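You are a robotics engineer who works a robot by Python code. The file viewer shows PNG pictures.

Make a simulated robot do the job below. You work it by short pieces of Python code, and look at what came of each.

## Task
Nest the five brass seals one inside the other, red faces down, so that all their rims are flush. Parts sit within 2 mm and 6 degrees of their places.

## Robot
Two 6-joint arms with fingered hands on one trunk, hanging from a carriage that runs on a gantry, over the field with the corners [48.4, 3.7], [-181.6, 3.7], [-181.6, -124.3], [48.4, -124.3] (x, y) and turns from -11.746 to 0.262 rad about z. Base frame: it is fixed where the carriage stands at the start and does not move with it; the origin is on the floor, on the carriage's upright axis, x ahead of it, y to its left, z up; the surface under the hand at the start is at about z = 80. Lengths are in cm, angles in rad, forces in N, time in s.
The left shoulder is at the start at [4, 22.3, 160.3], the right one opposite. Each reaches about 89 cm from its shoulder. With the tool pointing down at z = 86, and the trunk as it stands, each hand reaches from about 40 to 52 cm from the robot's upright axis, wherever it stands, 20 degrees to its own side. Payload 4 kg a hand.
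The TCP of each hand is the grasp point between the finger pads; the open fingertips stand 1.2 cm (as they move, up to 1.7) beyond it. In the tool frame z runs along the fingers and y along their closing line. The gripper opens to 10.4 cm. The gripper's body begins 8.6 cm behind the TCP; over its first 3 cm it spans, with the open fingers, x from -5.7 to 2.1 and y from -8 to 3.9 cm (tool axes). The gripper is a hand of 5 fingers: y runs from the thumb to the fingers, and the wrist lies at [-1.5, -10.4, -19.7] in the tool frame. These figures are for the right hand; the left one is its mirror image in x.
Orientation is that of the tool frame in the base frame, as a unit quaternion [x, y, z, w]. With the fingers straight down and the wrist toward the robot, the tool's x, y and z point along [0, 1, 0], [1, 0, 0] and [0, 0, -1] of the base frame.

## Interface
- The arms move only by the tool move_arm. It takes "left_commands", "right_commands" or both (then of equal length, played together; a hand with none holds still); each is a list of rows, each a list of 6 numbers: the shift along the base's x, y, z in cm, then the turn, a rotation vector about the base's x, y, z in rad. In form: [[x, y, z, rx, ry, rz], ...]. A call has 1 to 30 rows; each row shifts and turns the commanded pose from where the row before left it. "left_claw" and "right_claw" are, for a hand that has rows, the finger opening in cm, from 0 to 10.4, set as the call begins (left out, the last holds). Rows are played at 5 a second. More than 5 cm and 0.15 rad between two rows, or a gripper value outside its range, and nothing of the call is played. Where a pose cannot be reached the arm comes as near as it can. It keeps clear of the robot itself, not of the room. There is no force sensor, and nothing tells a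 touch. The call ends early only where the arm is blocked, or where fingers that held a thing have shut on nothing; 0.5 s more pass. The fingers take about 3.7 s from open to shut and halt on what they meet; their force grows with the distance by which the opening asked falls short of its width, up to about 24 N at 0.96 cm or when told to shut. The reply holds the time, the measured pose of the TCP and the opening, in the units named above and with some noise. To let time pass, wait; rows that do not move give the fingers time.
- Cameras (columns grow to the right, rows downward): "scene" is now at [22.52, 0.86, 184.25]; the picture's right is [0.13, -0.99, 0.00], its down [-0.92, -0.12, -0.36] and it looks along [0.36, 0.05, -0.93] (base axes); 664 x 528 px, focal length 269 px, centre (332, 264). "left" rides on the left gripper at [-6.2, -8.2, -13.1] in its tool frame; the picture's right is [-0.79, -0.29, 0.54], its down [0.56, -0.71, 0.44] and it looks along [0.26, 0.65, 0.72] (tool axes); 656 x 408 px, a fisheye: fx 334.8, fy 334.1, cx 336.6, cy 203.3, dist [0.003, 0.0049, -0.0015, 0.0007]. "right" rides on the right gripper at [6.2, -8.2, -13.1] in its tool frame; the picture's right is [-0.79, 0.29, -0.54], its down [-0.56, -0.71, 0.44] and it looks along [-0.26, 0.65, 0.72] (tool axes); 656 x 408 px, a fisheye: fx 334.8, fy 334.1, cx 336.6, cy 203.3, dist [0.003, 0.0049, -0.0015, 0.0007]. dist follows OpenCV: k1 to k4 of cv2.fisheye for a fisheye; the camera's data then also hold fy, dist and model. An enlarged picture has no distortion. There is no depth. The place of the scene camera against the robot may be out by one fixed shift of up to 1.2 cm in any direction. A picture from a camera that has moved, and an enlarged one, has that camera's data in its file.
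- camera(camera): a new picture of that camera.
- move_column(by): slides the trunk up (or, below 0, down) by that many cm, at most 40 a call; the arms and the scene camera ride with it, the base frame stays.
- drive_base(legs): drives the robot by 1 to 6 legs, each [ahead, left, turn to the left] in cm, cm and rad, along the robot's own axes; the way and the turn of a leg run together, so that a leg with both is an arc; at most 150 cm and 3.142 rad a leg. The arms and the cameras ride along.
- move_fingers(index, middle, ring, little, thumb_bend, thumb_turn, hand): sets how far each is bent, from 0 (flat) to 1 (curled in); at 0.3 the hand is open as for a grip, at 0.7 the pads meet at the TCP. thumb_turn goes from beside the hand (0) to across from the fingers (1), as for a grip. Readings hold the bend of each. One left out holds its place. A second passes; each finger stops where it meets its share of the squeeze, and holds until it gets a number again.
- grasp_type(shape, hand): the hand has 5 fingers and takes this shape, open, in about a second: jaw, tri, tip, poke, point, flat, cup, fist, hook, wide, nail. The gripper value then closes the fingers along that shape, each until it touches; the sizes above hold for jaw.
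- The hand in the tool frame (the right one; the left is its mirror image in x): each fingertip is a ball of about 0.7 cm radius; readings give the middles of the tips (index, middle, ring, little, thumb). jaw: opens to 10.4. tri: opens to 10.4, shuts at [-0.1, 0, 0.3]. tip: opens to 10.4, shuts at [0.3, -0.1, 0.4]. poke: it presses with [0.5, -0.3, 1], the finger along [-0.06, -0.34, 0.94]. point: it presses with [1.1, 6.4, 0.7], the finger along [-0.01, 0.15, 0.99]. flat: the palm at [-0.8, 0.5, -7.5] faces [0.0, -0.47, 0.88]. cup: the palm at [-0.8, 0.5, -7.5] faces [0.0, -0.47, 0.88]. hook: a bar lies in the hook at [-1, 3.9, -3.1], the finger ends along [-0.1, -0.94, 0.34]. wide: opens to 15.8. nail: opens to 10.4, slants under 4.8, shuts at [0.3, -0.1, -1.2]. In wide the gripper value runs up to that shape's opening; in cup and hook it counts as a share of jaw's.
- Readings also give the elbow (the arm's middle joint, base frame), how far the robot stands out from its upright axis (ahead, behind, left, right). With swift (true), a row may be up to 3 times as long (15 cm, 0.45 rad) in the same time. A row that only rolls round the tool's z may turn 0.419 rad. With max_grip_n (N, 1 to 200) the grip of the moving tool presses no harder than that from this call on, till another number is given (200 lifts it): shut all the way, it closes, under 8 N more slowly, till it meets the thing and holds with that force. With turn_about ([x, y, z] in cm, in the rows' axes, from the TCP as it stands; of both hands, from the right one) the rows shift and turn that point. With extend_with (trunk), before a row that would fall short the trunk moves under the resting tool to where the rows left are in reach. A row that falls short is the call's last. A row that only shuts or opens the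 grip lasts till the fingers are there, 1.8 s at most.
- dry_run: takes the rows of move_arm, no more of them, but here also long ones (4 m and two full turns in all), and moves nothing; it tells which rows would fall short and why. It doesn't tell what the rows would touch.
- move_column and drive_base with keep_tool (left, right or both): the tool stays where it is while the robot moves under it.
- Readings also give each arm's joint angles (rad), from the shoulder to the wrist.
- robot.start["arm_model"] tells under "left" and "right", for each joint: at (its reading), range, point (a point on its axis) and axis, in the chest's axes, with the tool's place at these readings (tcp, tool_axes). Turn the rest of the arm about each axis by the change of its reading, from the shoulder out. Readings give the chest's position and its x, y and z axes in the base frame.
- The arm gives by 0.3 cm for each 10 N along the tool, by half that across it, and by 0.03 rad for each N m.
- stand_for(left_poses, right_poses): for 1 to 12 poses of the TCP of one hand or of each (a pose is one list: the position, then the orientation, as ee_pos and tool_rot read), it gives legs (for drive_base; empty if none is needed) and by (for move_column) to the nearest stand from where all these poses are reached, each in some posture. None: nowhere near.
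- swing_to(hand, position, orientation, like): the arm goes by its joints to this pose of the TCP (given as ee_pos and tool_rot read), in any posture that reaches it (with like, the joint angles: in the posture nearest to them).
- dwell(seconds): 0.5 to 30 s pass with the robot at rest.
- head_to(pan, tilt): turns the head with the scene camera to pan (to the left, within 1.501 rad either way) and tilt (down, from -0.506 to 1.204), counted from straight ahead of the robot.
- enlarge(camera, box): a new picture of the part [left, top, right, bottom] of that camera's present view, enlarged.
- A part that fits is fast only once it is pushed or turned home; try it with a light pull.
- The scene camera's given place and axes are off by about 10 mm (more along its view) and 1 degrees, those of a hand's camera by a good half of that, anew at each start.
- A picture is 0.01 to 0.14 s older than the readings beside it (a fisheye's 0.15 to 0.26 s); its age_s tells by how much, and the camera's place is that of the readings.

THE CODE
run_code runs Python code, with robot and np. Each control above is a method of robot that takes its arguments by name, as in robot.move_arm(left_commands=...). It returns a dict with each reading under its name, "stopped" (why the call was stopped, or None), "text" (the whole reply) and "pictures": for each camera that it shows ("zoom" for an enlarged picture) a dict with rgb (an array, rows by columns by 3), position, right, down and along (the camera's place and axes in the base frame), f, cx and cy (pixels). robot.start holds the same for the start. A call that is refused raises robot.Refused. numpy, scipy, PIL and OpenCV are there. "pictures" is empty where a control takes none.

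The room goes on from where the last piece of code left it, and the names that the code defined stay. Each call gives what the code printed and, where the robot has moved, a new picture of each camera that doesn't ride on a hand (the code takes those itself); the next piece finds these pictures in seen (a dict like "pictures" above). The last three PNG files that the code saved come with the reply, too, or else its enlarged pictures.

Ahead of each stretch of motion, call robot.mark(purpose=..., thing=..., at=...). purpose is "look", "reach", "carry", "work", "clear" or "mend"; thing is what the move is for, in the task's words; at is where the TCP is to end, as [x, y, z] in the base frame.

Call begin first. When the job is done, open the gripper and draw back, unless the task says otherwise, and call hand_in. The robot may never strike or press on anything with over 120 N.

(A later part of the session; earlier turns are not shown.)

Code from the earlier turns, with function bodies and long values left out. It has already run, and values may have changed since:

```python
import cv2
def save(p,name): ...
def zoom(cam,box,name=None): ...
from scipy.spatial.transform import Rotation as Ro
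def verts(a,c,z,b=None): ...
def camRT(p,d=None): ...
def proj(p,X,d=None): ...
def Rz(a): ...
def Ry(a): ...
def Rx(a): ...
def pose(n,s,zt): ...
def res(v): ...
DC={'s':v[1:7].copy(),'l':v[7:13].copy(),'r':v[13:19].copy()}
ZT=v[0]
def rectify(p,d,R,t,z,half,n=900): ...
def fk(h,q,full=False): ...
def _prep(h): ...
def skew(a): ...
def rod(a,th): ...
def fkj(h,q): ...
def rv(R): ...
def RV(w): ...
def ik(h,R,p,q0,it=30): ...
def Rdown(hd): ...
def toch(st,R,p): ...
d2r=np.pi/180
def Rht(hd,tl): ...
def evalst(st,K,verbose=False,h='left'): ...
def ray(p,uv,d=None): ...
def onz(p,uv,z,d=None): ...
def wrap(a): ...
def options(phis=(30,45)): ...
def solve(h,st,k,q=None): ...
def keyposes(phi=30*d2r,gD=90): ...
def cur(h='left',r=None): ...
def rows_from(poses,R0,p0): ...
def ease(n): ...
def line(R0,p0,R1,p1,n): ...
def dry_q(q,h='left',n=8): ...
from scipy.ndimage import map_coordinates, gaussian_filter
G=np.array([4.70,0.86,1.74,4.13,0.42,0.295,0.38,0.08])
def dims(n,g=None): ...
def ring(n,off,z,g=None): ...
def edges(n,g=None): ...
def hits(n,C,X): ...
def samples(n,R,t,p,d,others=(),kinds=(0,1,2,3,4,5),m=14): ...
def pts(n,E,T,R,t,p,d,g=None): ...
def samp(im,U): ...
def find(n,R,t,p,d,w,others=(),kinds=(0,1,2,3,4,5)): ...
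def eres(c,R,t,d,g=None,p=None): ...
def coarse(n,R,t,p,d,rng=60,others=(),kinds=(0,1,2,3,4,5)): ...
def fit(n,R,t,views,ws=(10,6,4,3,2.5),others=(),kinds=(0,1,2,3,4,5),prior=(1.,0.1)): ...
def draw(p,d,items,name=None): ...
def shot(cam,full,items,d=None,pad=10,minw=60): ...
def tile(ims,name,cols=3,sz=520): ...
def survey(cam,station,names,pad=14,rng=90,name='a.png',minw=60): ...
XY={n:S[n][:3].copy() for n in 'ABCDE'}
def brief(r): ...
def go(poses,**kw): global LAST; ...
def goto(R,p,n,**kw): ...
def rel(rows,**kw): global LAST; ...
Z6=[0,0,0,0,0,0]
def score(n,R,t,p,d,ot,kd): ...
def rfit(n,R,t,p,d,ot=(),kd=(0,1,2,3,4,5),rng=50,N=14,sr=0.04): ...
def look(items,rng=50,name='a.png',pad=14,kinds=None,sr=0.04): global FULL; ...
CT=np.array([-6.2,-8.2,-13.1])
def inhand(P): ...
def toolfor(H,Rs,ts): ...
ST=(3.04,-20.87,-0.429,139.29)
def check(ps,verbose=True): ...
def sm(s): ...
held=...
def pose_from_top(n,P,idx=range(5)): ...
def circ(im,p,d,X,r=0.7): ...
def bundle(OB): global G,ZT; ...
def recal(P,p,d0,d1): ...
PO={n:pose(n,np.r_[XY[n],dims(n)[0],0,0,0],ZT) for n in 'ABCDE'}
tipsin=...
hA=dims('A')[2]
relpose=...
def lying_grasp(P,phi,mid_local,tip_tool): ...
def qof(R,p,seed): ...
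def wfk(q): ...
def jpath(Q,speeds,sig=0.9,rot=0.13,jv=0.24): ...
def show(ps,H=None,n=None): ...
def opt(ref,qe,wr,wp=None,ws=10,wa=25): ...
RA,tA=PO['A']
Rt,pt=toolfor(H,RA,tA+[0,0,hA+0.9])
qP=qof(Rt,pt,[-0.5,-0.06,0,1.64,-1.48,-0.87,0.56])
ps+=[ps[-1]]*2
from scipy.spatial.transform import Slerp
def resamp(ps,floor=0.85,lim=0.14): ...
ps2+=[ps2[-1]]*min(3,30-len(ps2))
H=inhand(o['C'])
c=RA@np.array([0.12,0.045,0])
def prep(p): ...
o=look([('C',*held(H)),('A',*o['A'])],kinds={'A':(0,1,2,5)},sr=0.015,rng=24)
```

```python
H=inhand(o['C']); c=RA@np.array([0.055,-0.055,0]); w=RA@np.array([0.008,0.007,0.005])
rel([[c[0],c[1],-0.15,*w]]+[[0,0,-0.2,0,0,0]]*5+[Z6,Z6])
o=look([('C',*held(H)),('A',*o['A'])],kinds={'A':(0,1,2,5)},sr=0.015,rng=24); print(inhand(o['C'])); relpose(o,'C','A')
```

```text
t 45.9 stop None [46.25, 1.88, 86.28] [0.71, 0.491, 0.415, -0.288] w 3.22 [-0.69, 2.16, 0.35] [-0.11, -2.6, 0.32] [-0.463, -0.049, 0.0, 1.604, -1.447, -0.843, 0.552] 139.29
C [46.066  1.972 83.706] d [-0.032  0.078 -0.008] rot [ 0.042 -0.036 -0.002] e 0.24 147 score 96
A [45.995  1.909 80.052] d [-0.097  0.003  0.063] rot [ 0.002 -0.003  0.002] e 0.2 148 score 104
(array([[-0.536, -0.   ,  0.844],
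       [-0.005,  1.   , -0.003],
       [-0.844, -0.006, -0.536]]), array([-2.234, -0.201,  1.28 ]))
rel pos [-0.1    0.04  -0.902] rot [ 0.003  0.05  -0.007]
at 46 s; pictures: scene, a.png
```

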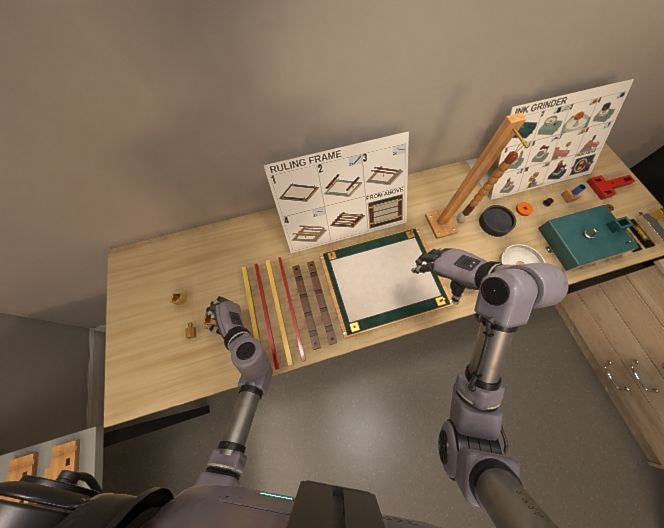

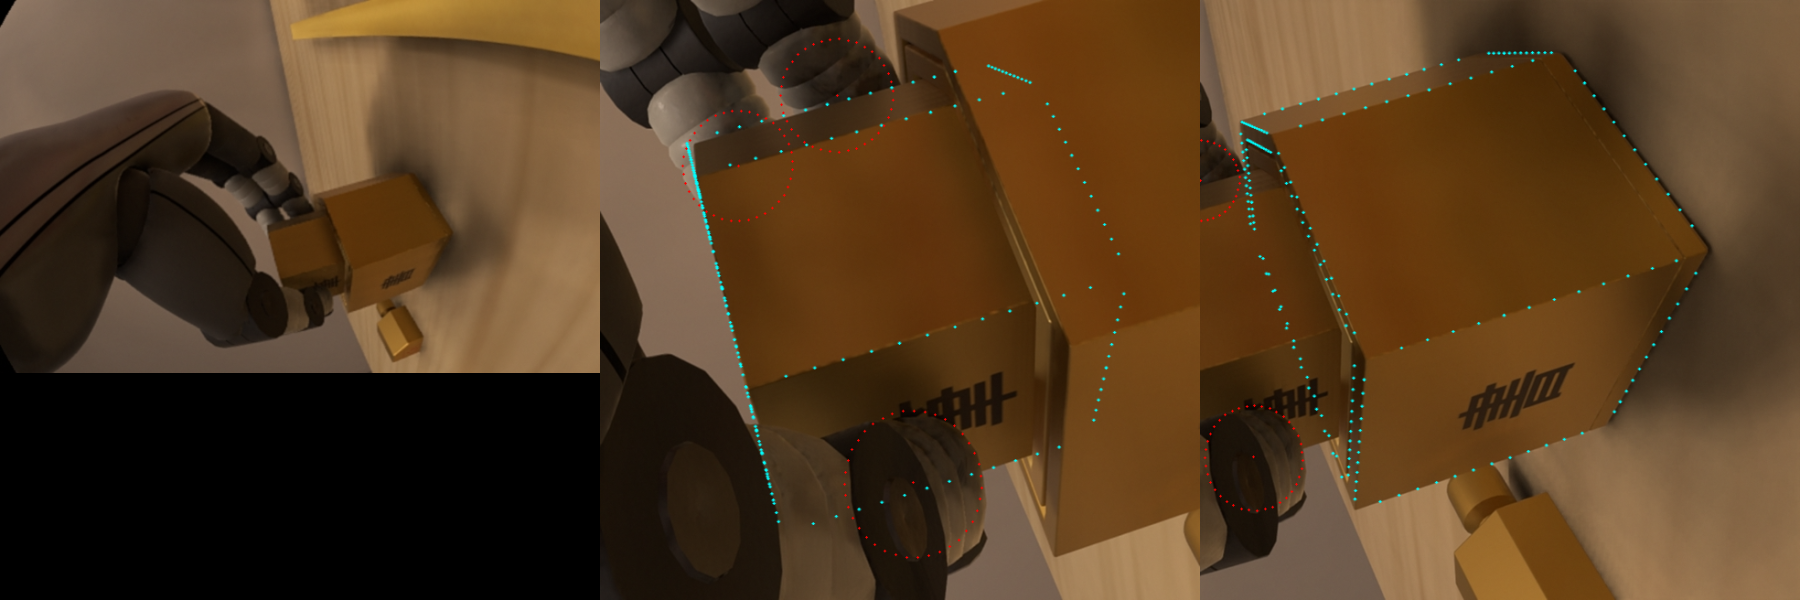

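```python
robot.mark(purpose='clear',thing='middle brass seal',at=[46.25,1.9,86.2])
rel([[0,0,-0.08,0,0,0]]+[Z6]*5,left_claw=4.9)
o=look([('A',*o['A'])],kinds={'A':(0,1,2,5)},sr=0.01,rng=24)
```

```text
t 48.3 stop None [46.35, 2.06, 86.05] [0.709, 0.491, 0.415, -0.288] w 4.94 [-0.8, 3.23, 0.49] [-0.09, -3.37, 0.39] [-0.463, -0.045, 0.0, 1.604, -1.447, -0.843, 0.553] 139.29
A [46.115  1.949 80.105] d [0.12  0.04  0.052] rot [-0.001  0.003 -0.003] e 0.17 168 score 128
at 48 s; pictures: scene, a.png
```

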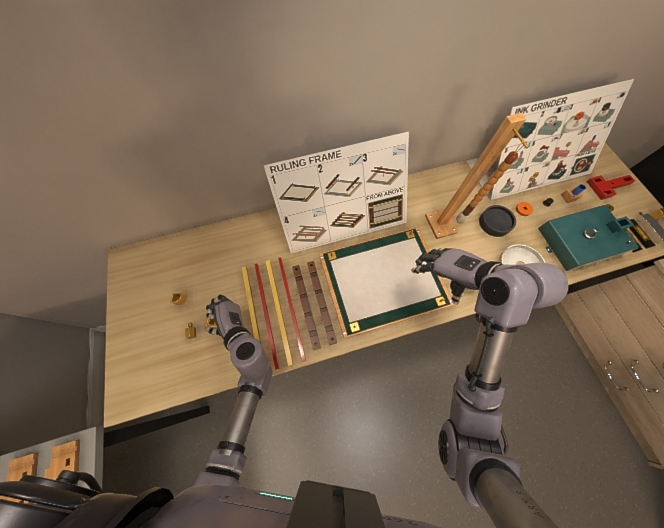

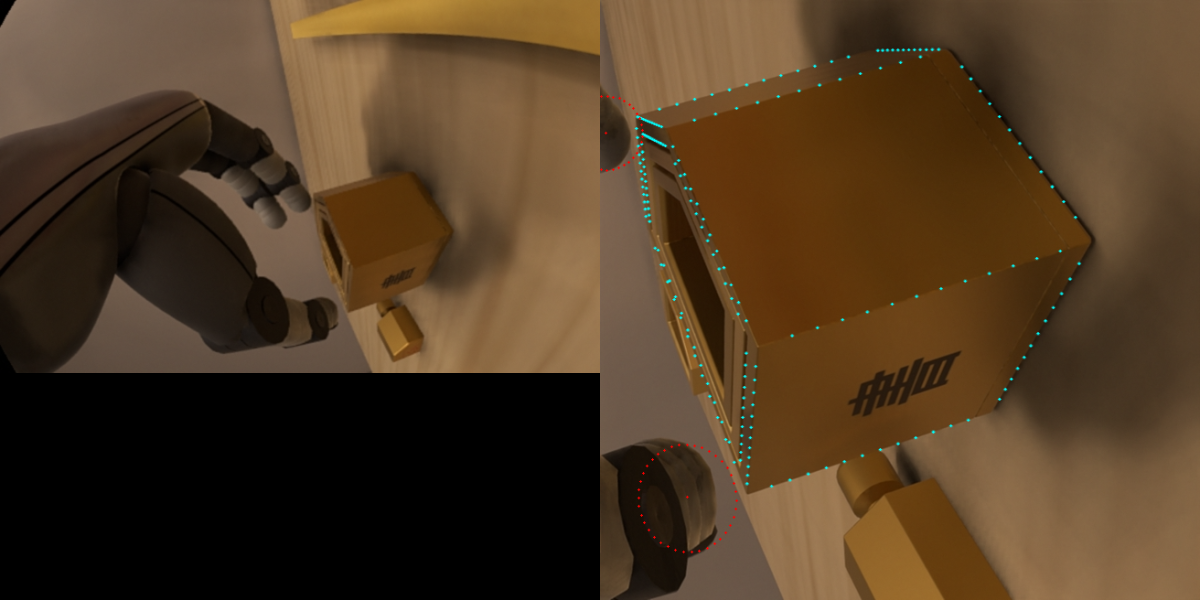

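```python
PO['C']=(PO['A'][0],PO['A'][1]+[0,0,2*G[4]])
for k in [(69.5,0,np.array([46,2,89.])),(69.5,0,np.array([46,2,85.8])),(-16.7,0,np.array([56.5,13.2,82.8]))]: print(solve('left',ST,k))
R,t=PO['D']; pg=R@np.array([-0.25,-0.12,dims('D')[2]-0.45])+t; Rg=Rdown(XY['D'][2]-np.pi)
qD=solve('left',ST,(-16.7,0,pg))[2]; qD=qof(Rg,pg,qD)
R0,p0=cur(); w=rv(Rg@R0.T); n=17; ref=[]; wr=[]
for i in range(n):
    s=(i+1)/n; f_=0.5*sm((s-0.07)/0.72)+0.5*np.clip((s-0.07)/0.72,0,1); p=p0+(pg-p0)*f_; p[2]=p0[2]+2.2*sm(s/0.2)+(pg[2]-p0[2]-2.2)*sm((s-0.6)/0.4)
    ref.append((RV(w*f_)@R0,p)); wr.append(60 if (s>0.78 or s<0.1) else 15)
ps=opt(ref,qD,wr); ps+=[ps[-1]]*2; show(ps); ok=check(ps)
```

```text
(np.float64(0.2020700468185795), np.float64(9.52871666674325), array([-0.261,  0.032,  0.   ,  1.92 , -0.617, -1.69 ,  1.584]))
(np.float64(0.1983623369079404), np.float64(10.030035992060869), array([-0.266,  0.028,  0.   ,  1.821, -0.616, -1.605,  1.643]))
(np.float64(0.6884801813836091), np.float64(5.447397779539731), array([-0.463,  0.774,  0.   ,  1.629,  0.534, -0.522,  0.338]))
[46.398  2.161 86.66 ] z [ 0.299  0.811 -0.503] tips 85.0 cam 88.0 
[46.778  2.528 87.44 ] z [ 0.29   0.791 -0.538] tips 85.8 cam 89.3 
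[47.465  3.233 88.117] z [ 0.282  0.758 -0.588] tips 86.5 cam 90.7 
[48.246  4.116 88.254] z [ 0.27   0.708 -0.652] tips 86.7 cam 91.9 
[49.175  5.124 88.247] z [ 0.258  0.643 -0.721] tips 86.8 cam 93.1 
[50.192  6.212 88.235] z [ 0.242  0.567 -0.787] tips 86.8 cam 94.3 
[51.249  7.335 88.23 ] z [ 0.219  0.485 -0.847] tips 86.9 cam 95.6 
[52.314  8.459 88.229] z [ 0.185  0.404 -0.896] tips 86.9 cam 96.8 
[53.359  9.554 88.227] z [ 0.141  0.329 -0.934] tips 86.9 cam 98.0 
[54.374 10.577 88.184] z [ 0.095  0.26  -0.961] tips 86.8 cam 99.0 
[55.309 11.505 87.914] z [ 0.053  0.193 -0.98 ] tips 86.5 cam 99.6 
[56.061 12.338 87.224] z [ 0.021  0.125 -0.992] tips 85.9 cam 99.6 
[56.603 12.983 86.241] z [ 0.005  0.063 -0.998] tips 85.0 cam 99.0 
[56.77  13.139 85.117] z [ 0.002  0.014 -1.   ] tips 83.9 cam 98.1 
[56.745 13.265 84.079] z [ 0.003  0.    -1.   ] tips 82.9 cam 97.2 
[56.729 13.284 83.3  ] z [ 0.002 -0.001 -1.   ] tips 82.1 cam 96.4 
[56.81  13.252 82.866] z [ 0.  0. -1.] tips 81.7 cam 96.0 
[56.81  13.252 82.866] z [ 0.  0. -1.] tips 81.7 cam 96.0 
[56.81  13.252 82.866] z [ 0.  0. -1.] tips 81.7 cam 96.0 
qmin [-0.554 -0.046  0.     1.604 -1.447 -0.859  0.327] qmax [-0.454  0.852  0.     1.92   0.545 -0.523  0.57 ] step [0.02  0.127 0.    0.059 0.185 0.068 0.06 ] end [-0.454  0.775  0.     1.623  0.545 -0.526  0.327]
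max row 1.5483222076554555 0.10394639766113456 19
every row is in reach
at 48 s; pictures: scene
```

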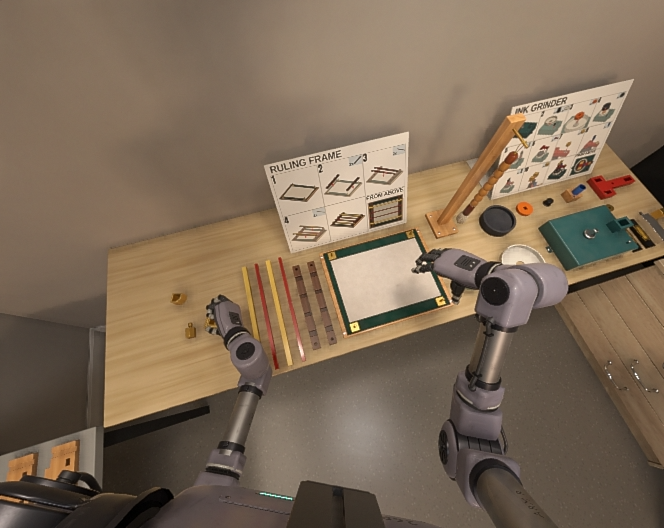

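```python
robot.mark(purpose='reach',thing='small hollow brass seal',at=list(map(float,pg)))
go(ps)
o=look([('D',*PO['D'])],sr=0.02); print(tipsin(o['D']))
```

```text
t 52.2 stop None [56.89, 13.2, 83.1] [0.801, 0.598, 0.001, 0.002] w 4.94 [-0.8, 3.23, 0.49] [-0.09, -3.37, 0.39] [-0.45, 0.773, 0.0, 1.625, 0.534, -0.527, 0.339] 139.29
D [56.562 13.316 79.977] d [ 0.026  0.107 -0.021] rot [-0.003  0.007 -0.004] e 0.3 201 score 124
[[-3.571  0.802  2.665]
 [-3.585 -1.038  2.733]
 [ 3.035  0.147  2.7  ]]
at 52 s; pictures: scene, a.png
```

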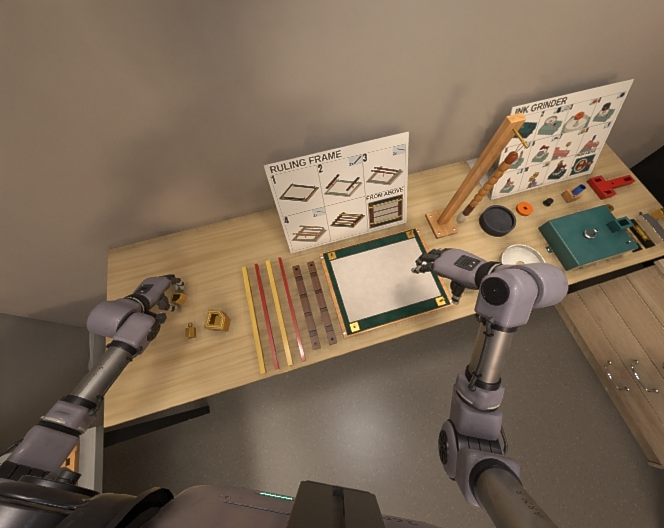

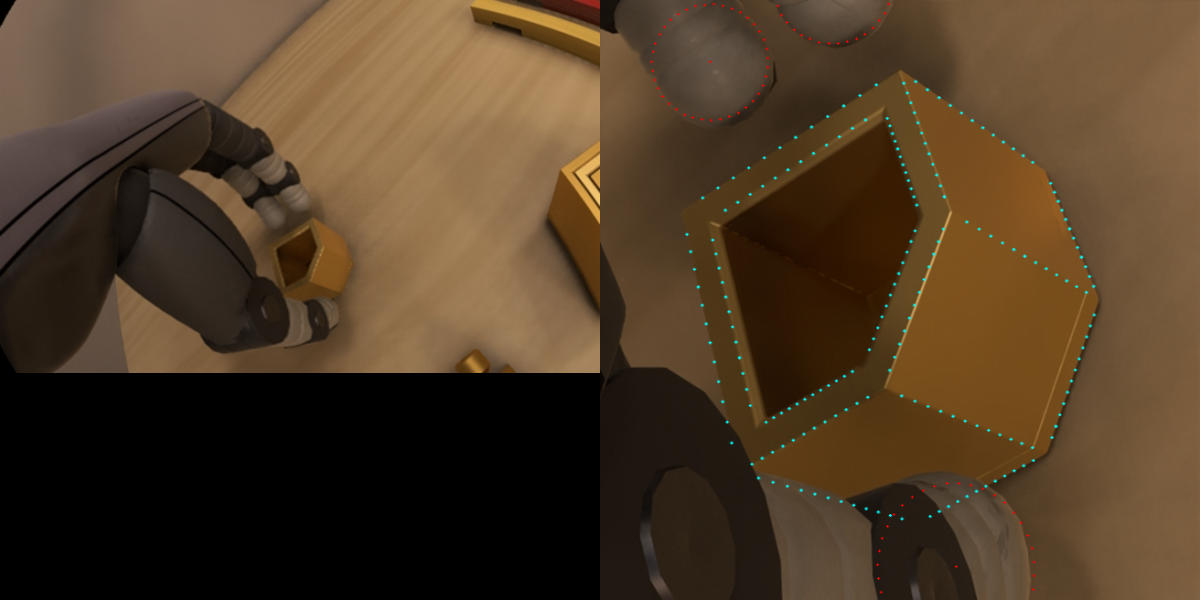

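```python
c=o['D'][0]@np.array([0.08,-0.14,-0.27])
rel([[*c,0,0,-0.05]]+[Z6]*6,left_claw=0,max_grip_n=12)
o=look([('D',*o['D'])],sr=0.03); print(tipsin(o['D'])); H=inhand(o['D']); print(H)
```

```text
t 54.1 stop None [56.91, 13.25, 82.8] [0.816, 0.578, 0.001, 0.003] w 2.47 [-0.74, 1.8, 0.44] [0.0, -2.21, 0.35] [-0.447, 0.787, 0.0, 1.614, 0.621, -0.513, 0.23] 139.29
D [56.79  13.237 79.912] d [ 0.228 -0.079 -0.065] rot [ 0.008  0.013 -0.008] e 0.4 202 score 114
[[-1.837  0.755  2.498]
 [-1.833 -0.966  2.556]
 [ 2.147 -0.119  2.482]]
(array([[-0.034, -0.999, -0.   ],
       [-0.999,  0.033,  0.026],
       [-0.026,  0.001, -1.   ]]), array([-0.047, -0.126,  2.888]))
at 54 s; pictures: scene, a.png
```

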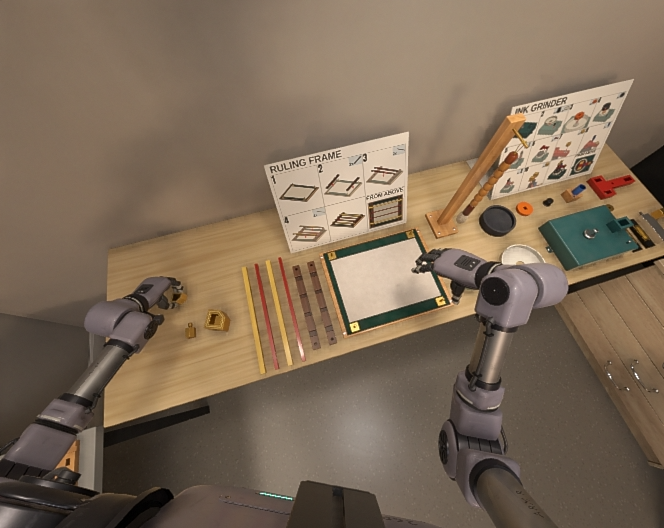

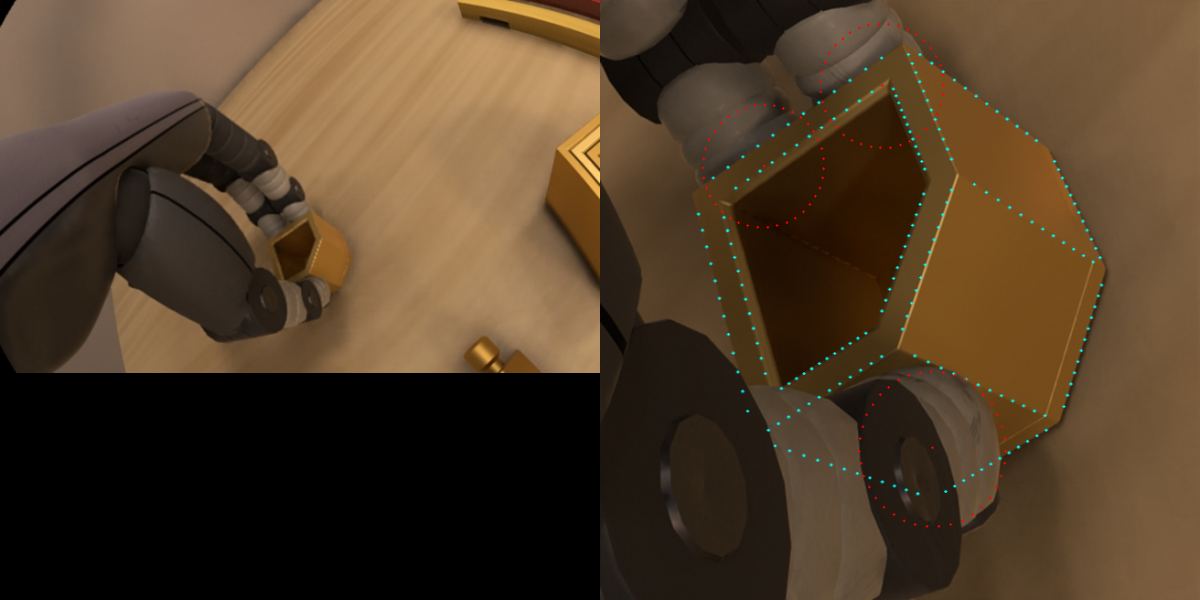

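```python
Rt,pt=toolfor(H,RA,tA+[0,0,hA+0.7])
R0,p0=cur(); w=rv(Rt@R0.T); wts=np.r_[0,0.3,0.7,np.ones(11),0.7,0.3]; fr=np.cumsum(wts)/wts.sum(); n=len(fr); ps=[]
for i,f_ in enumerate(fr):
    s=(i+1)/n; p=p0+(pt-p0)*sm((s-0.15)/0.82); p[2]=p0[2]+(pt[2]+0.9-p0[2])*sm(s/0.55)-0.9*sm((s-0.72)/0.28)
    ps.append((RV(w*f_)@R0,p))
ps+=[ps[-1]]*3
if check(ps):
    robot.mark(purpose='carry',thing='small hollow brass seal',at=[float(pt[0]),float(pt[1]),85.8])
    go(ps)
    o=look([('D',*held(H)),('A',*PO['A'])],kinds={'A':(0,1,2,3,5)},sr=0.02,rng=30); print(inhand(o['D'])); relpose(o,'D','A')
```

```text
qmin [-0.537  0.018  0.     1.614 -0.656 -1.632  0.23 ] qmax [-0.273  0.801  0.     1.994  0.621 -0.509  1.576] step [0.035 0.111 0.    0.066 0.158 0.134 0.226] end [-0.273  0.018  0.     1.889 -0.656 -1.632  1.576]
max row 1.7813525798364565 0.1167242243395892 19
every row is in reach
t 58.0 stop None [45.94, 2.0, 88.07] [0.196, 0.98, 0.015, 0.0] w 2.42 [-0.74, 1.8, 0.44] [0.0, -2.21, 0.35] [-0.271, 0.014, 0.0, 1.881, -0.663, -1.63, 1.574] 139.29
D [45.943  1.881 85.158] d [-0.008 -0.069 -0.022] rot [0.01  0.    0.017] e 0.31 199 score 118
A [46.027  1.87  80.007] d [-0.023 -0.09   0.01 ] rot [ 0.002  0.001 -0.005] e 0.15 186 score 135
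(array([[-0.051, -0.999, -0.004],
       [-0.999,  0.051,  0.018],
       [-0.017,  0.005, -1.   ]]), array([-0.066, -0.194,  2.907]))
rel pos [ 0.014 -0.092  0.595] rot [-0.008  0.011  0.019]
at 58 s; pictures: scene, a.png
```

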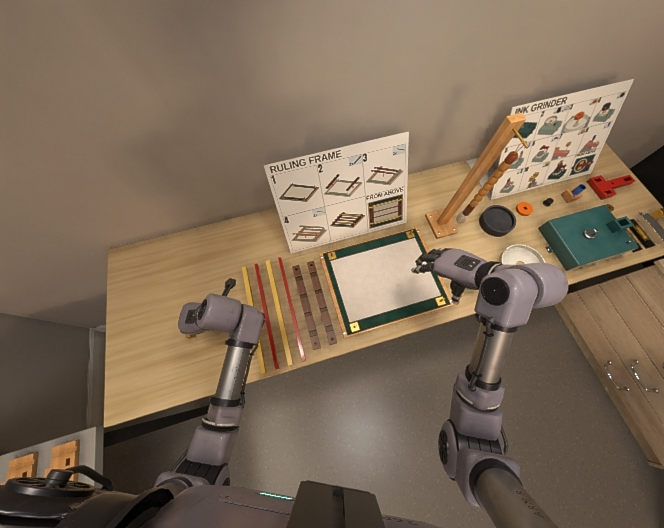

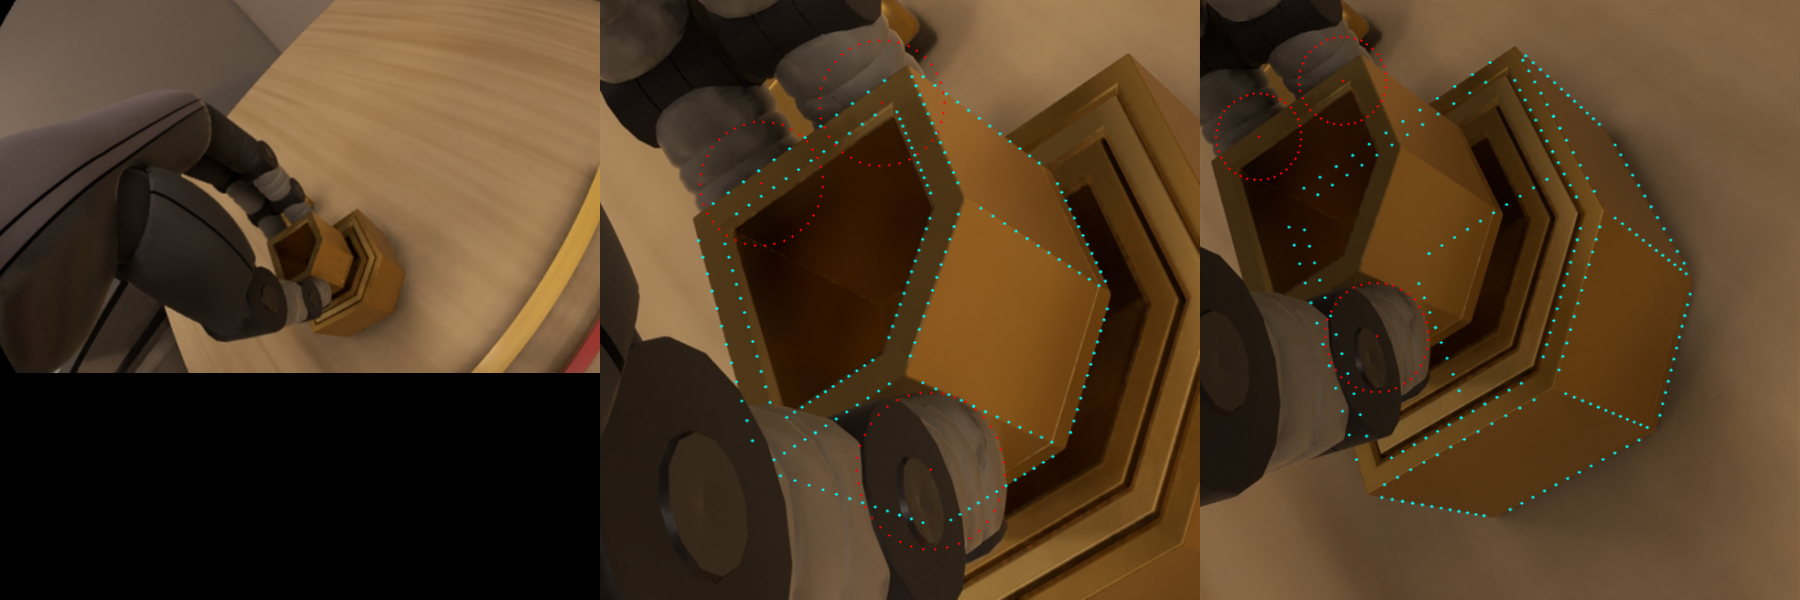

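```python
H=inhand(o['D']); c=RA@np.array([-0.055,0.05,0]); w=RA@np.array([0.008,-0.011,-0.02])
rel([[c[0],c[1],-0.25,*w]]+[[0,0,-0.22,0,0,0]]*4+[[0,0,-0.4,0,0,0]]*2+[[0,0,-0.3,0,0,0],Z6,Z6])
o=look([('D',*held(H)),('A',*o['A'])],kinds={'A':(0,1,2,3,5)},sr=0.015,rng=24); print(inhand(o['D'])); relpose(o,'D','A')
```

```text
t 60.1 stop None [45.99, 2.11, 85.94] [0.205, 0.979, 0.007, 0.004] w 2.42 [-0.74, 1.8, 0.44] [0.0, -2.21, 0.35] [-0.279, 0.026, 0.0, 1.826, -0.634, -1.562, 1.607] 139.29
D [46.201  1.959 83.002] d [ 0.197  0.018 -0.028] rot [ 0.005  0.004 -0.003] e 0.34 145 score 103
A [46.097  1.894 80.062] d [0.07  0.024 0.055] rot [-0.007  0.001 -0.002] e 0.25 188 score 117
(array([[-0.047, -0.999, -0.01 ],
       [-0.999,  0.047,  0.015],
       [-0.015,  0.011, -1.   ]]), array([-0.239, -0.099,  2.938]))
rel pos [-0.081  0.072 -1.615] rot [-0.004  0.006 -0.001]
at 60 s; pictures: scene, a.png
```

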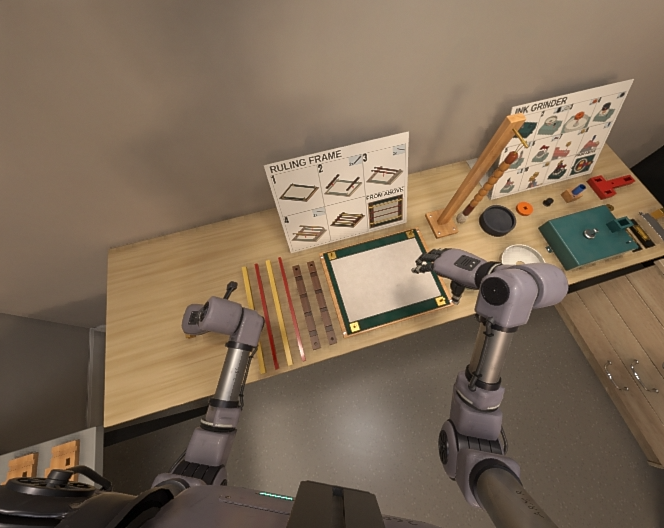

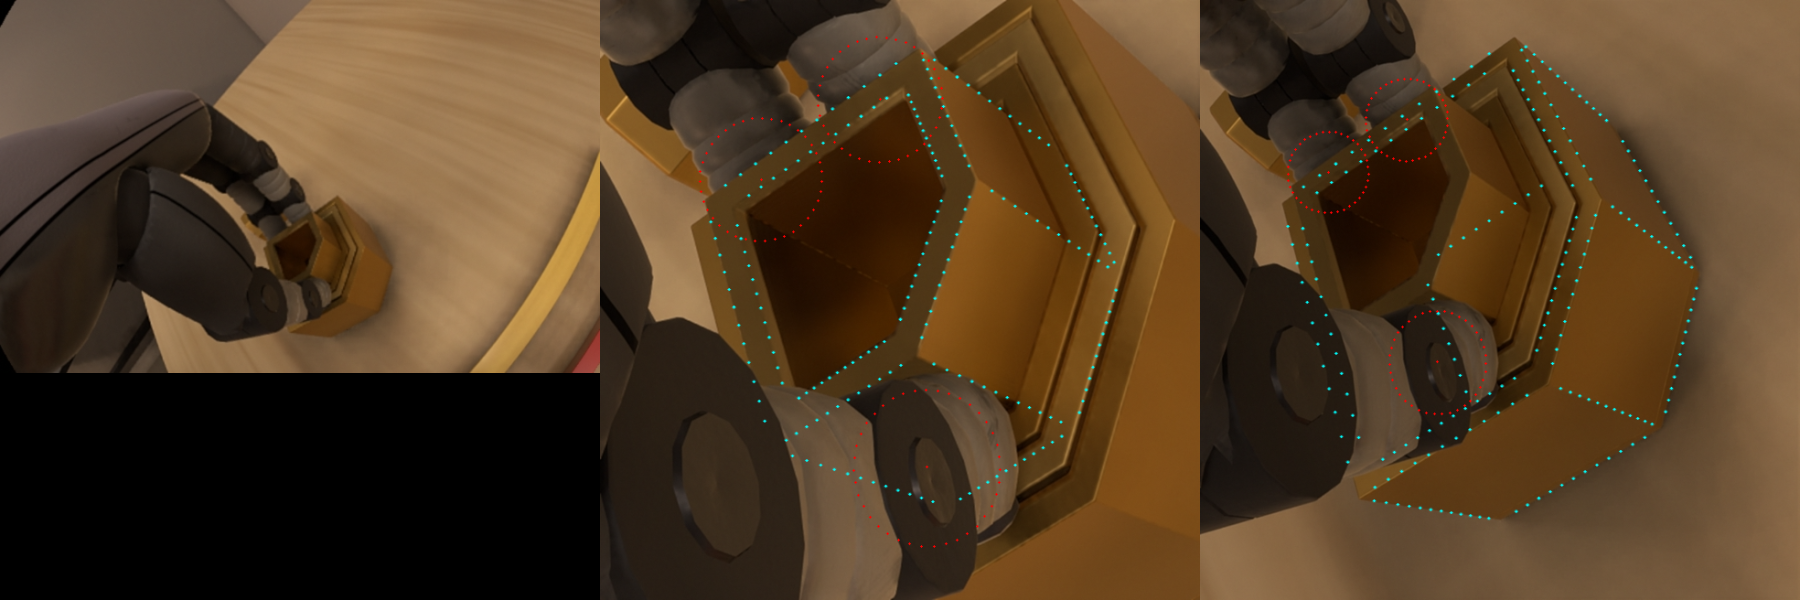

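```python
robot.mark(purpose='clear',thing='small hollow brass seal',at=[46.0,2.1,85.8])
rel([[0,0,-0.12,0,0,0]]+[Z6]*5,left_claw=4.0)
def nestcheck(P,names):
    full=robot.camera(camera='left')['pictures']['left']; p=shot('left',full,[('A',*P)],DC['l']); 
    sc,Ra,ta,c,e=rfit('A',*P,p,DC['l'],(),(0,1,2,3,5),16,sr=0.01); print('A',ta,rv(Ra),sc); out={'A':(Ra,ta)}
    for n in names:
        k='ABCDE'.index(n); Rb,tb,cs,e=fit(n,Ra,ta+Ra[:,2]*k*G[4],[(p,DC['l'])],kinds=(0,3),ws=(6,4,3,2.5),prior=(0.3,0.02)); out[n]=(Rb,tb)
        print(n,'top centre vs A rim',Ra.T@(tb+Rb[:,2]*dims(n)[2]-ta)-[0,0,hA],rv(Ra.T@Rb),round(e,2))
    save(p,'a.png'); return out
o=nestcheck(o['A'],'BCD')
```

```text
t 61.6 stop None [45.98, 2.12, 85.91] [0.205, 0.979, 0.007, 0.004] w 3.93 [-0.82, 2.73, 0.43] [0.03, -2.88, 0.26] [-0.281, 0.026, 0.0, 1.826, -0.634, -1.56, 1.609] 139.29
A [46.082  1.897 80.013] [-0.009 -0.004 -1.935] 123.20702180444701
B top centre vs A rim [0.046 0.055 0.04 ] [0.009 0.009 0.002] 0.27
C top centre vs A rim [0.029 0.063 0.009] [ 0.006  0.019 -0.008] 0.23
D top centre vs A rim [ 0.024  0.046 -0.013] [-0.008  0.003  0.007] 0.29
at 62 s; pictures: scene, a.png
```

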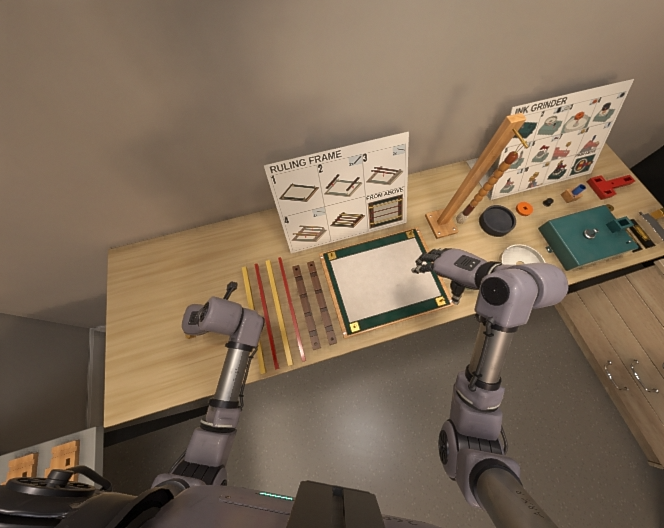

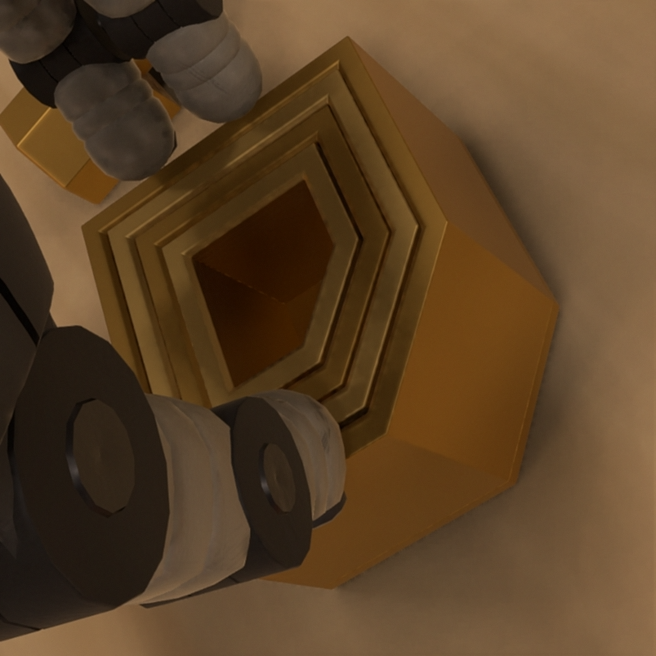

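```python
PO['A']=(Rz(-1.934),np.array([46.07,1.91,ZT])); RA,tA=PO['A']
for k,n in enumerate('ABCD'): PO[n]=(RA,tA+[0,0,k*G[4]])
ti,tt=np.array([-0.69,1.42,0.42]),np.array([0,-1.75,0.33]); u=(ti-tt)/np.linalg.norm(ti-tt)
zz=np.array([0,0,1.])-u*u[2]; zz/=np.linalg.norm(zz); Pf=np.c_[np.cross(u,zz),u,zz]
def egrasp(P,phi,loc):
    Rl=np.array([[-np.sin(phi),0,np.cos(phi)],[0,1,0],[-np.cos(phi),0,-np.sin(phi)]]).T
    R=P[0]@Rl@Pf.T; return R,P[0]@np.array(loc)+P[1]-R@(ti+tt)/2
for ph in (24,30):
    Rg,pg=egrasp(PO['E'],ph*d2r,[-0.27,0,2.15])
    qE=qof(Rg,pg,[0,.76,0,1.15,1.5,-1.65,-1.4]); Hh=(Rg.T@PO['E'][0],Rg.T@(PO['E'][1]-pg))
    print(ph,pg,qE,qof(*toolfor(Hh,RA,tA+[0,0,hA+0.7]),qP),qof(*toolfor(Hh,RA,tA+[0,0,hA-1.4]),qP))
    SP=np.array([[-.8,2.7,.42,.7],[-.95,3.3,-1.7,.9],[-1.15,3.3,-4.5,1],[1,2.6,-2.6,1],[1,3,-6,1.1],[2.9,2.3,-3,1],[4.9,1.8,-4,1],[1,0,-2.8,.9],[2.7,0,-3.3,.9],[4.5,-.3,-4.2,.9],[0,-2.9,.3,.7]])
    W=SP[:,:3]@Rg.T+pg; L=(W-tA)@RA; a=dims('A')[0]/2
    print(np.c_[W,W[:,2]-SP[:,3]-ZT,np.linalg.norm(np.maximum(np.abs(L)-[a,a,hA],0),axis=1)-SP[:,3]])
    R_,p_=toolfor(Hh,RA,tA+[0,0,hA-1.4]); print('cam at place',R_@CT+p_, (SP[:,:3]@R_.T+p_)[:,2]-SP[:,3]-ZT-hA)
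```

```text
24 [46.29  10.719 80.991] [-0.134  0.793  0.     1.275  1.544 -1.41  -1.227] [-0.466 -0.042  0.     1.533 -1.728 -0.946  0.907] [-0.44  -0.033  0.     1.445 -1.762 -0.957  0.982]
[[45.839  7.917 80.763  0.065  2.05 ]
 [46.665  7.322 82.722  1.825  1.587]
 [47.626  7.315 85.36   4.362  1.935]
 [48.67   8.358 82.802  1.804  3.169]
 [50.121  7.999 85.882  4.785  3.446]
 [50.492  8.988 82.42   1.423  4.404]
 [52.616  9.837 82.559  1.561  5.972]
 [48.329 10.921 83.145  2.248  5.543]
 [50.061 11.221 82.917  2.019  6.438]
 [51.996 11.838 83.032  2.135  7.703]
 [45.696 13.572 80.896  0.199  7.467]]
cam at place [34.258 -9.53  83.919] [ 0.215  0.866  1.727  2.725  4.089  4.517  6.602  2.372  4.089  5.996 -0.174]
30 [46.307 10.719 80.938] [-0.021  0.743  0.     1.143  1.481 -1.546 -1.218] [-0.487 -0.042  0.     1.608 -1.601 -0.893  0.852] [-0.465 -0.031  0.     1.524 -1.64  -0.897  0.931]
[[45.834  7.918 80.746  0.048  2.049]
 [46.861  7.313 82.605  1.708  1.649]
 [48.092  7.295 85.128  4.131  2.024]
 [48.863  8.35  82.48   1.482  3.229]
 [50.627  7.976 85.39   4.293  3.484]
 [50.635  8.981 81.913  0.916  4.449]
 [52.762  9.831 81.833  0.835  6.03 ]
 [48.561 10.911 82.869  1.971  5.615]
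 [50.259 11.212 82.462  1.565  6.501]
 [52.196 11.829 82.378  1.48   7.765]
 [45.708 13.572 80.919  0.221  7.468]]
cam at place [34.236 -9.587 85.511] [ 0.21   1.062  2.193  2.918  4.596  4.661  6.748  2.604  4.287  6.196 -0.162]
at 62 s; pictures: none, as the robot has not moved
```

```python
pt_=dict(position=CT,right=[-0.789,-0.288,0.543],down=[0.558,-0.706,0.436],along=[0.258,0.647,0.717],f=334.8,fy=334.1,cx=336.6,cy=203.3,dist=[0.003,0.0049,-0.0015,0.0007],model='fisheye')
for nm,uv,x in [('midDIP',(278,253),0.2),('midPIP',(265,197),0.1),('idxDIP',(322,201),-1.6),('idxPIP',(291,166),-1.9)]:
    c_,r_=ray(pt_,uv,DC['l']); print(nm,c_+r_*(x-c_[0])/r_[0])
Rg,pg=egrasp(PO['E'],31*d2r,[-0.25,0,2.15])
robot.mark(purpose='reach',thing='smallest brass seal',at=list(map(float,pg)))
rel([[0,0,0.7,0,0,-0.04],[0,0.2,1.1,0,0,-0.12],[0,0.3,0.5,0,0,-0.1]])
LAST=robot.grasp_type(shape='tip',hand='left'); brief(LAST)
R0,p0=cur(); pe=pg+[0,0,0.9]; w=rv(Rg@R0.T); print(w)
qE=qof(Rg,pe,[0,.76,0,1.15,1.5,-1.65,-1.4])
wts=np.r_[0.5,np.ones(19),0.6,0.2,np.zeros(4)]; fr=np.cumsum(wts)/wts.sum(); n=len(fr); ps=[]
hd0=np.arctan2(R0[1,1],R0[0,1]); hd1=np.arctan2(Rg[1,1],Rg[0,1]); wres=rv((Rz(hd1-hd0)@R0).T@Rg)
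for i,f_ in enumerate(fr):
    s=(i+1)/n; p=p0+(pe-p0)*sm(s/0.8); p[2]=p0[2]+(pe[2]-p0[2])*sm((s-0.66)/0.34)
    ps.append((Rz((hd1-hd0)*f_)@R0@RV(wres*sm((f_-0.45)/0.55)),p))
ps+=[ps[-1]]*2; show(ps); ok=check(ps)
```

```text
midDIP [ 0.2    0.15  -2.978]
midPIP [ 0.1    3.087 -3.228]
idxDIP [-1.6    2.753 -1.243]
idxPIP [-1.9    2.955 -3.805]
t 62.7 stop None [46.05, 2.66, 88.37] [0.33, 0.944, 0.006, 0.006] w 3.93 [-0.82, 2.73, 0.43] [0.03, -2.88, 0.26] [-0.375, 0.079, 0.0, 1.974, -0.574, -1.454, 1.391] 139.29
t 63.6 stop None [46.02, 2.69, 88.35] [0.329, 0.944, 0.006, 0.007] w 9.76 [-1.16, 5.41, 0.37] [-0.04, -5.93, 0.19] [-0.375, 0.079, 0.0, 1.972, -0.574, -1.456, 1.393] 139.29
[-0.605  0.289 -2.23 ]
[46.022  2.744 88.35 ] z [ 0.018  0.006 -1.   ] tips 87.4 cam 101.4 
[46.028  2.898 88.35 ] z [ 0.018  0.004 -1.   ] tips 87.4 cam 101.4 
[46.036  3.143 88.35 ] z [ 0.018  0.002 -1.   ] tips 87.4 cam 101.4 
[46.048  3.467 88.35 ] z [ 0.018 -0.    -1.   ] tips 87.4 cam 101.4 
[46.062  3.859 88.35 ] z [ 0.018 -0.003 -1.   ] tips 87.4 cam 101.4 
[46.078  4.309 88.35 ] z [ 0.018 -0.005 -1.   ] tips 87.4 cam 101.4 
[46.096  4.806 88.35 ] z [ 0.017 -0.007 -1.   ] tips 87.4 cam 101.4 
[46.116  5.339 88.35 ] z [ 0.016 -0.009 -1.   ] tips 87.4 cam 101.4 
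[46.136  5.899 88.35 ] z [ 0.015 -0.01  -1.   ] tips 87.4 cam 101.4 
[46.157  6.473 88.35 ] z [ 0.013 -0.014 -1.   ] tips 87.4 cam 101.4 
[46.177  7.051 88.35 ] z [ 0.002 -0.033 -0.999] tips 87.4 cam 101.5 
[46.198  7.623 88.35 ] z [-0.024 -0.066 -0.998] tips 87.4 cam 101.8 
[46.218  8.178 88.35 ] z [-0.067 -0.104 -0.992] tips 87.4 cam 102.2 
[46.237  8.705 88.35 ] z [-0.125 -0.139 -0.982] tips 87.4 cam 102.5 
[46.255  9.194 88.35 ] z [-0.195 -0.165 -0.967] tips 87.4 cam 102.9 
[46.271  9.633 88.35 ] z [-0.272 -0.176 -0.946] tips 87.4 cam 103.1 
[46.284 10.012 88.35 ] z [-0.349 -0.169 -0.922] tips 87.4 cam 103.3 
[46.295 10.321 88.185] z [-0.417 -0.145 -0.897] tips 87.3 cam 103.2 
[46.304 10.548 87.622] z [-0.472 -0.104 -0.875] tips 86.7 cam 102.7 
[46.308 10.684 86.768] z [-0.506 -0.052 -0.861] tips 85.9 cam 101.9 
[46.31  10.718 85.736] z [-0.515 -0.017 -0.857] tips 84.8 cam 100.8 
[46.31  10.718 84.638] z [-0.516 -0.005 -0.857] tips 83.7 cam 99.7 
[46.31  10.718 83.587] z [-0.516 -0.005 -0.857] tips 82.7 cam 98.7 
[46.31  10.718 82.697] z [-0.516 -0.005 -0.857] tips 81.8 cam 97.8 
[46.31  10.718 82.08 ] z [-0.516 -0.005 -0.857] tips 81.2 cam 97.2 
[46.31  10.718 81.849] z [-0.516 -0.005 -0.857] tips 81.0 cam 96.9 
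[46.31  10.718 81.849] z [-0.516 -0.005 -0.857] tips 81.0 cam 96.9 
[46.31  10.718 81.849] z [-0.516 -0.005 -0.857] tips 81.0 cam 96.9 
qmin [-0.996  0.079  0.     1.168 -0.574 -1.564 -1.187] qmax [-0.027  1.49   0.     2.09   2.116 -0.105  1.393] step [0.167 0.269 0.    0.106 1.494 0.321 1.269] end [-0.027  0.758  0.     1.168  1.497 -1.564 -1.187]
max row 1.097981552545832 0.13257263809488362 28
left hand would fall short: row 16 (row 16: the arm can't take that pose from this posture; short by 0.4 cm and 0.122 rad; another posture of the arm reaches the last pose; with extend_with the robot looks for a place from which the rows are in reach)
at 64 s; pictures: scene
```

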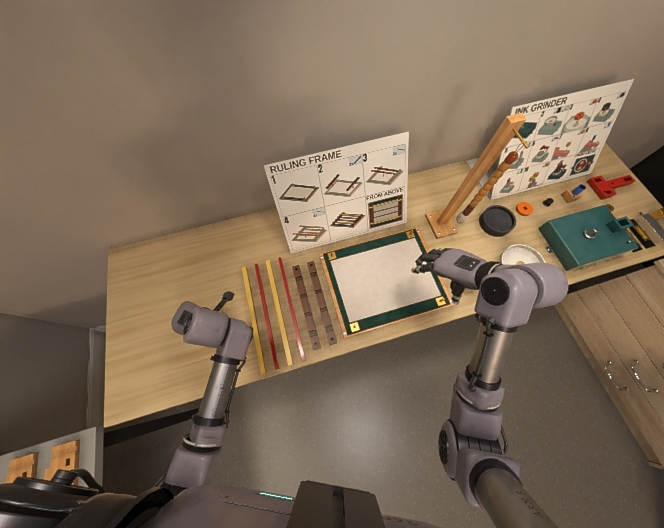

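```python
ref=ps[:-2]; n=len(ref); wr=[40 if (i+1)/n>0.85 else 2.5 for i in range(n)]
ps=opt(ref,qE,wr); ps2=resamp(ps,floor=0.9); ps2+=[ps2[-1]]*min(3,30-len(ps2)); show(ps2)
low=min((np.array([[-1.1,5.5,.4],[0,-5.9,.3]])@R.T+p)[:,2].min()-.7 for R,p in ps2[:16]); print(low)
if check(ps2) and low>85.3:
    go(ps2,left_claw=3.0)
    o=look([('E',*PO['E'])],sr=0.02); print(tipsin(o['E']))
```

```text
[46.031  2.768 88.341] z [-0.022 -0.015 -1.   ] tips 87.1 cam 101.6 
[46.034  2.947 88.347] z [-0.062 -0.024 -0.998] tips 86.9 cam 101.8 
[46.042  3.235 88.35 ] z [-0.104 -0.02  -0.994] tips 86.7 cam 101.9 
[46.056  3.614 88.351] z [-0.146 -0.003 -0.989] tips 86.5 cam 102.1 
[46.073  4.066 88.351] z [-0.189  0.023 -0.982] tips 86.3 cam 102.1 
[46.092  4.57  88.35 ] z [-0.229  0.057 -0.972] tips 86.0 cam 102.3 
[46.112  5.11  88.349] z [-0.268  0.097 -0.958] tips 85.7 cam 102.4 
[46.134  5.679 88.347] z [-0.305  0.138 -0.942] tips 85.5 cam 102.6 
[46.157  6.269 88.345] z [-0.34   0.18  -0.923] tips 85.2 cam 102.8 
[46.181  6.875 88.342] z [-0.373  0.219 -0.902] tips 84.9 cam 103.1 
[46.204  7.493 88.34 ] z [-0.405  0.252 -0.879] tips 84.7 cam 103.5 
[46.227  8.102 88.338] z [-0.435  0.276 -0.857] tips 84.6 cam 103.9 
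[46.247  8.682 88.337] z [-0.464  0.289 -0.837] tips 84.5 cam 104.3 
[46.263  9.215 88.343] z [-0.489  0.29  -0.823] tips 84.6 cam 104.6 
[46.276  9.686 88.35 ] z [-0.509  0.278 -0.814] tips 84.8 cam 104.9 
[46.297 10.084 88.291] z [-0.524  0.256 -0.812] tips 85.1 cam 104.9 
[46.313 10.396 87.961] z [-0.533  0.22  -0.817] tips 85.2 cam 104.5 
[46.313 10.605 87.235] z [-0.536  0.172 -0.826] tips 85.0 cam 103.6 
[46.312 10.701 86.214] z [-0.533  0.118 -0.838] tips 84.4 cam 102.3 
[46.308 10.715 85.053] z [-0.525  0.065 -0.849] tips 83.6 cam 100.7 
[46.286 10.66  83.912] z [-0.516  0.022 -0.856] tips 82.8 cam 99.2 
[46.266 10.685 82.911] z [-0.511 -0.    -0.859] tips 82.0 cam 98.1 
[46.264 10.711 82.2  ] z [-0.512 -0.006 -0.859] tips 81.3 cam 97.3 
[46.31  10.718 81.849] z [-0.516 -0.005 -0.857] tips 81.0 cam 96.9 
[46.31  10.718 81.849] z [-0.516 -0.005 -0.857] tips 81.0 cam 96.9 
[46.31  10.718 81.849] z [-0.516 -0.005 -0.857] tips 81.0 cam 96.9 
[46.31  10.718 81.849] z [-0.516 -0.005 -0.857] tips 81.0 cam 96.9 
84.44309177252141
qmin [-0.486  0.079  0.     1.168 -0.574 -1.564 -1.187] qmax [-0.027  0.897  0.     2.097  1.53  -1.333  1.393] step [0.038 0.069 0.    0.094 0.134 0.029 0.147] end [-0.027  0.758  0.     1.168  1.497 -1.564 -1.187]
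max row 1.161205317667051 0.13776359803917868 27
every row is in reach
at 67 s; pictures: scene
```

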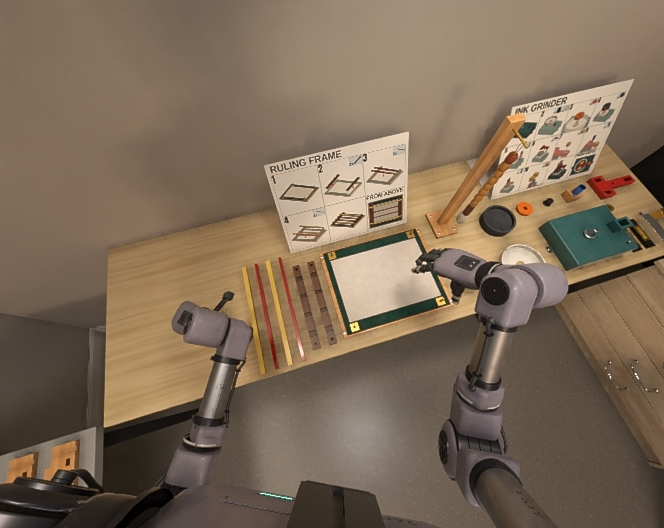

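```python
cl=[]
for i,(R,p) in enumerate(ps2):
    op=max(3.0,10.4-2.0*0.2*i); sp=SP.copy(); sp[0,1]=op/2+.7; sp[1,1]=op/2+1.0; sp[-1,1]=-op/2-.9
    L=(sp[:,:3]@R.T+p-tA)@RA; cl.append((np.linalg.norm(np.maximum(np.abs(L)-[2.79,2.79,hA],0),axis=1)-sp[:,3]).min())
print(np.array(cl))
if min(cl)>1.0:
    go(ps2,left_claw=3.0)
    o=look([('E',*PO['E'])],sr=0.02); print(tipsin(o['E']))
```

```text
[3.462 3.317 2.974 2.67  2.376 2.082 1.796 1.561 1.415 1.341 1.357 1.474 1.687 1.981 2.335 2.683 2.864 2.801 2.632 2.5   2.385 2.286 2.321 2.32
 2.32  2.32  2.32 ]
t 74.1 stop None [46.22, 10.78, 81.63] [0.96, 0.083, -0.265, -0.022] w 2.81 [-0.73, 2.06, 0.42] [0.03, -2.35, 0.33] [-0.017, 0.75, 0.0, 1.154, 1.485, -1.567, -1.201] 139.29
E [43.606 10.999 81.031] d [-0.046  0.087 -0.037] rot [ 0.007 -0.015 -0.003] e 0.28 121 score 71
[[ 0.416  2.271  2.2  ]
 [ 4.075 -0.707  5.84 ]
 [ 0.455 -2.201  2.03 ]]
at 74 s; pictures: scene, a.png
```

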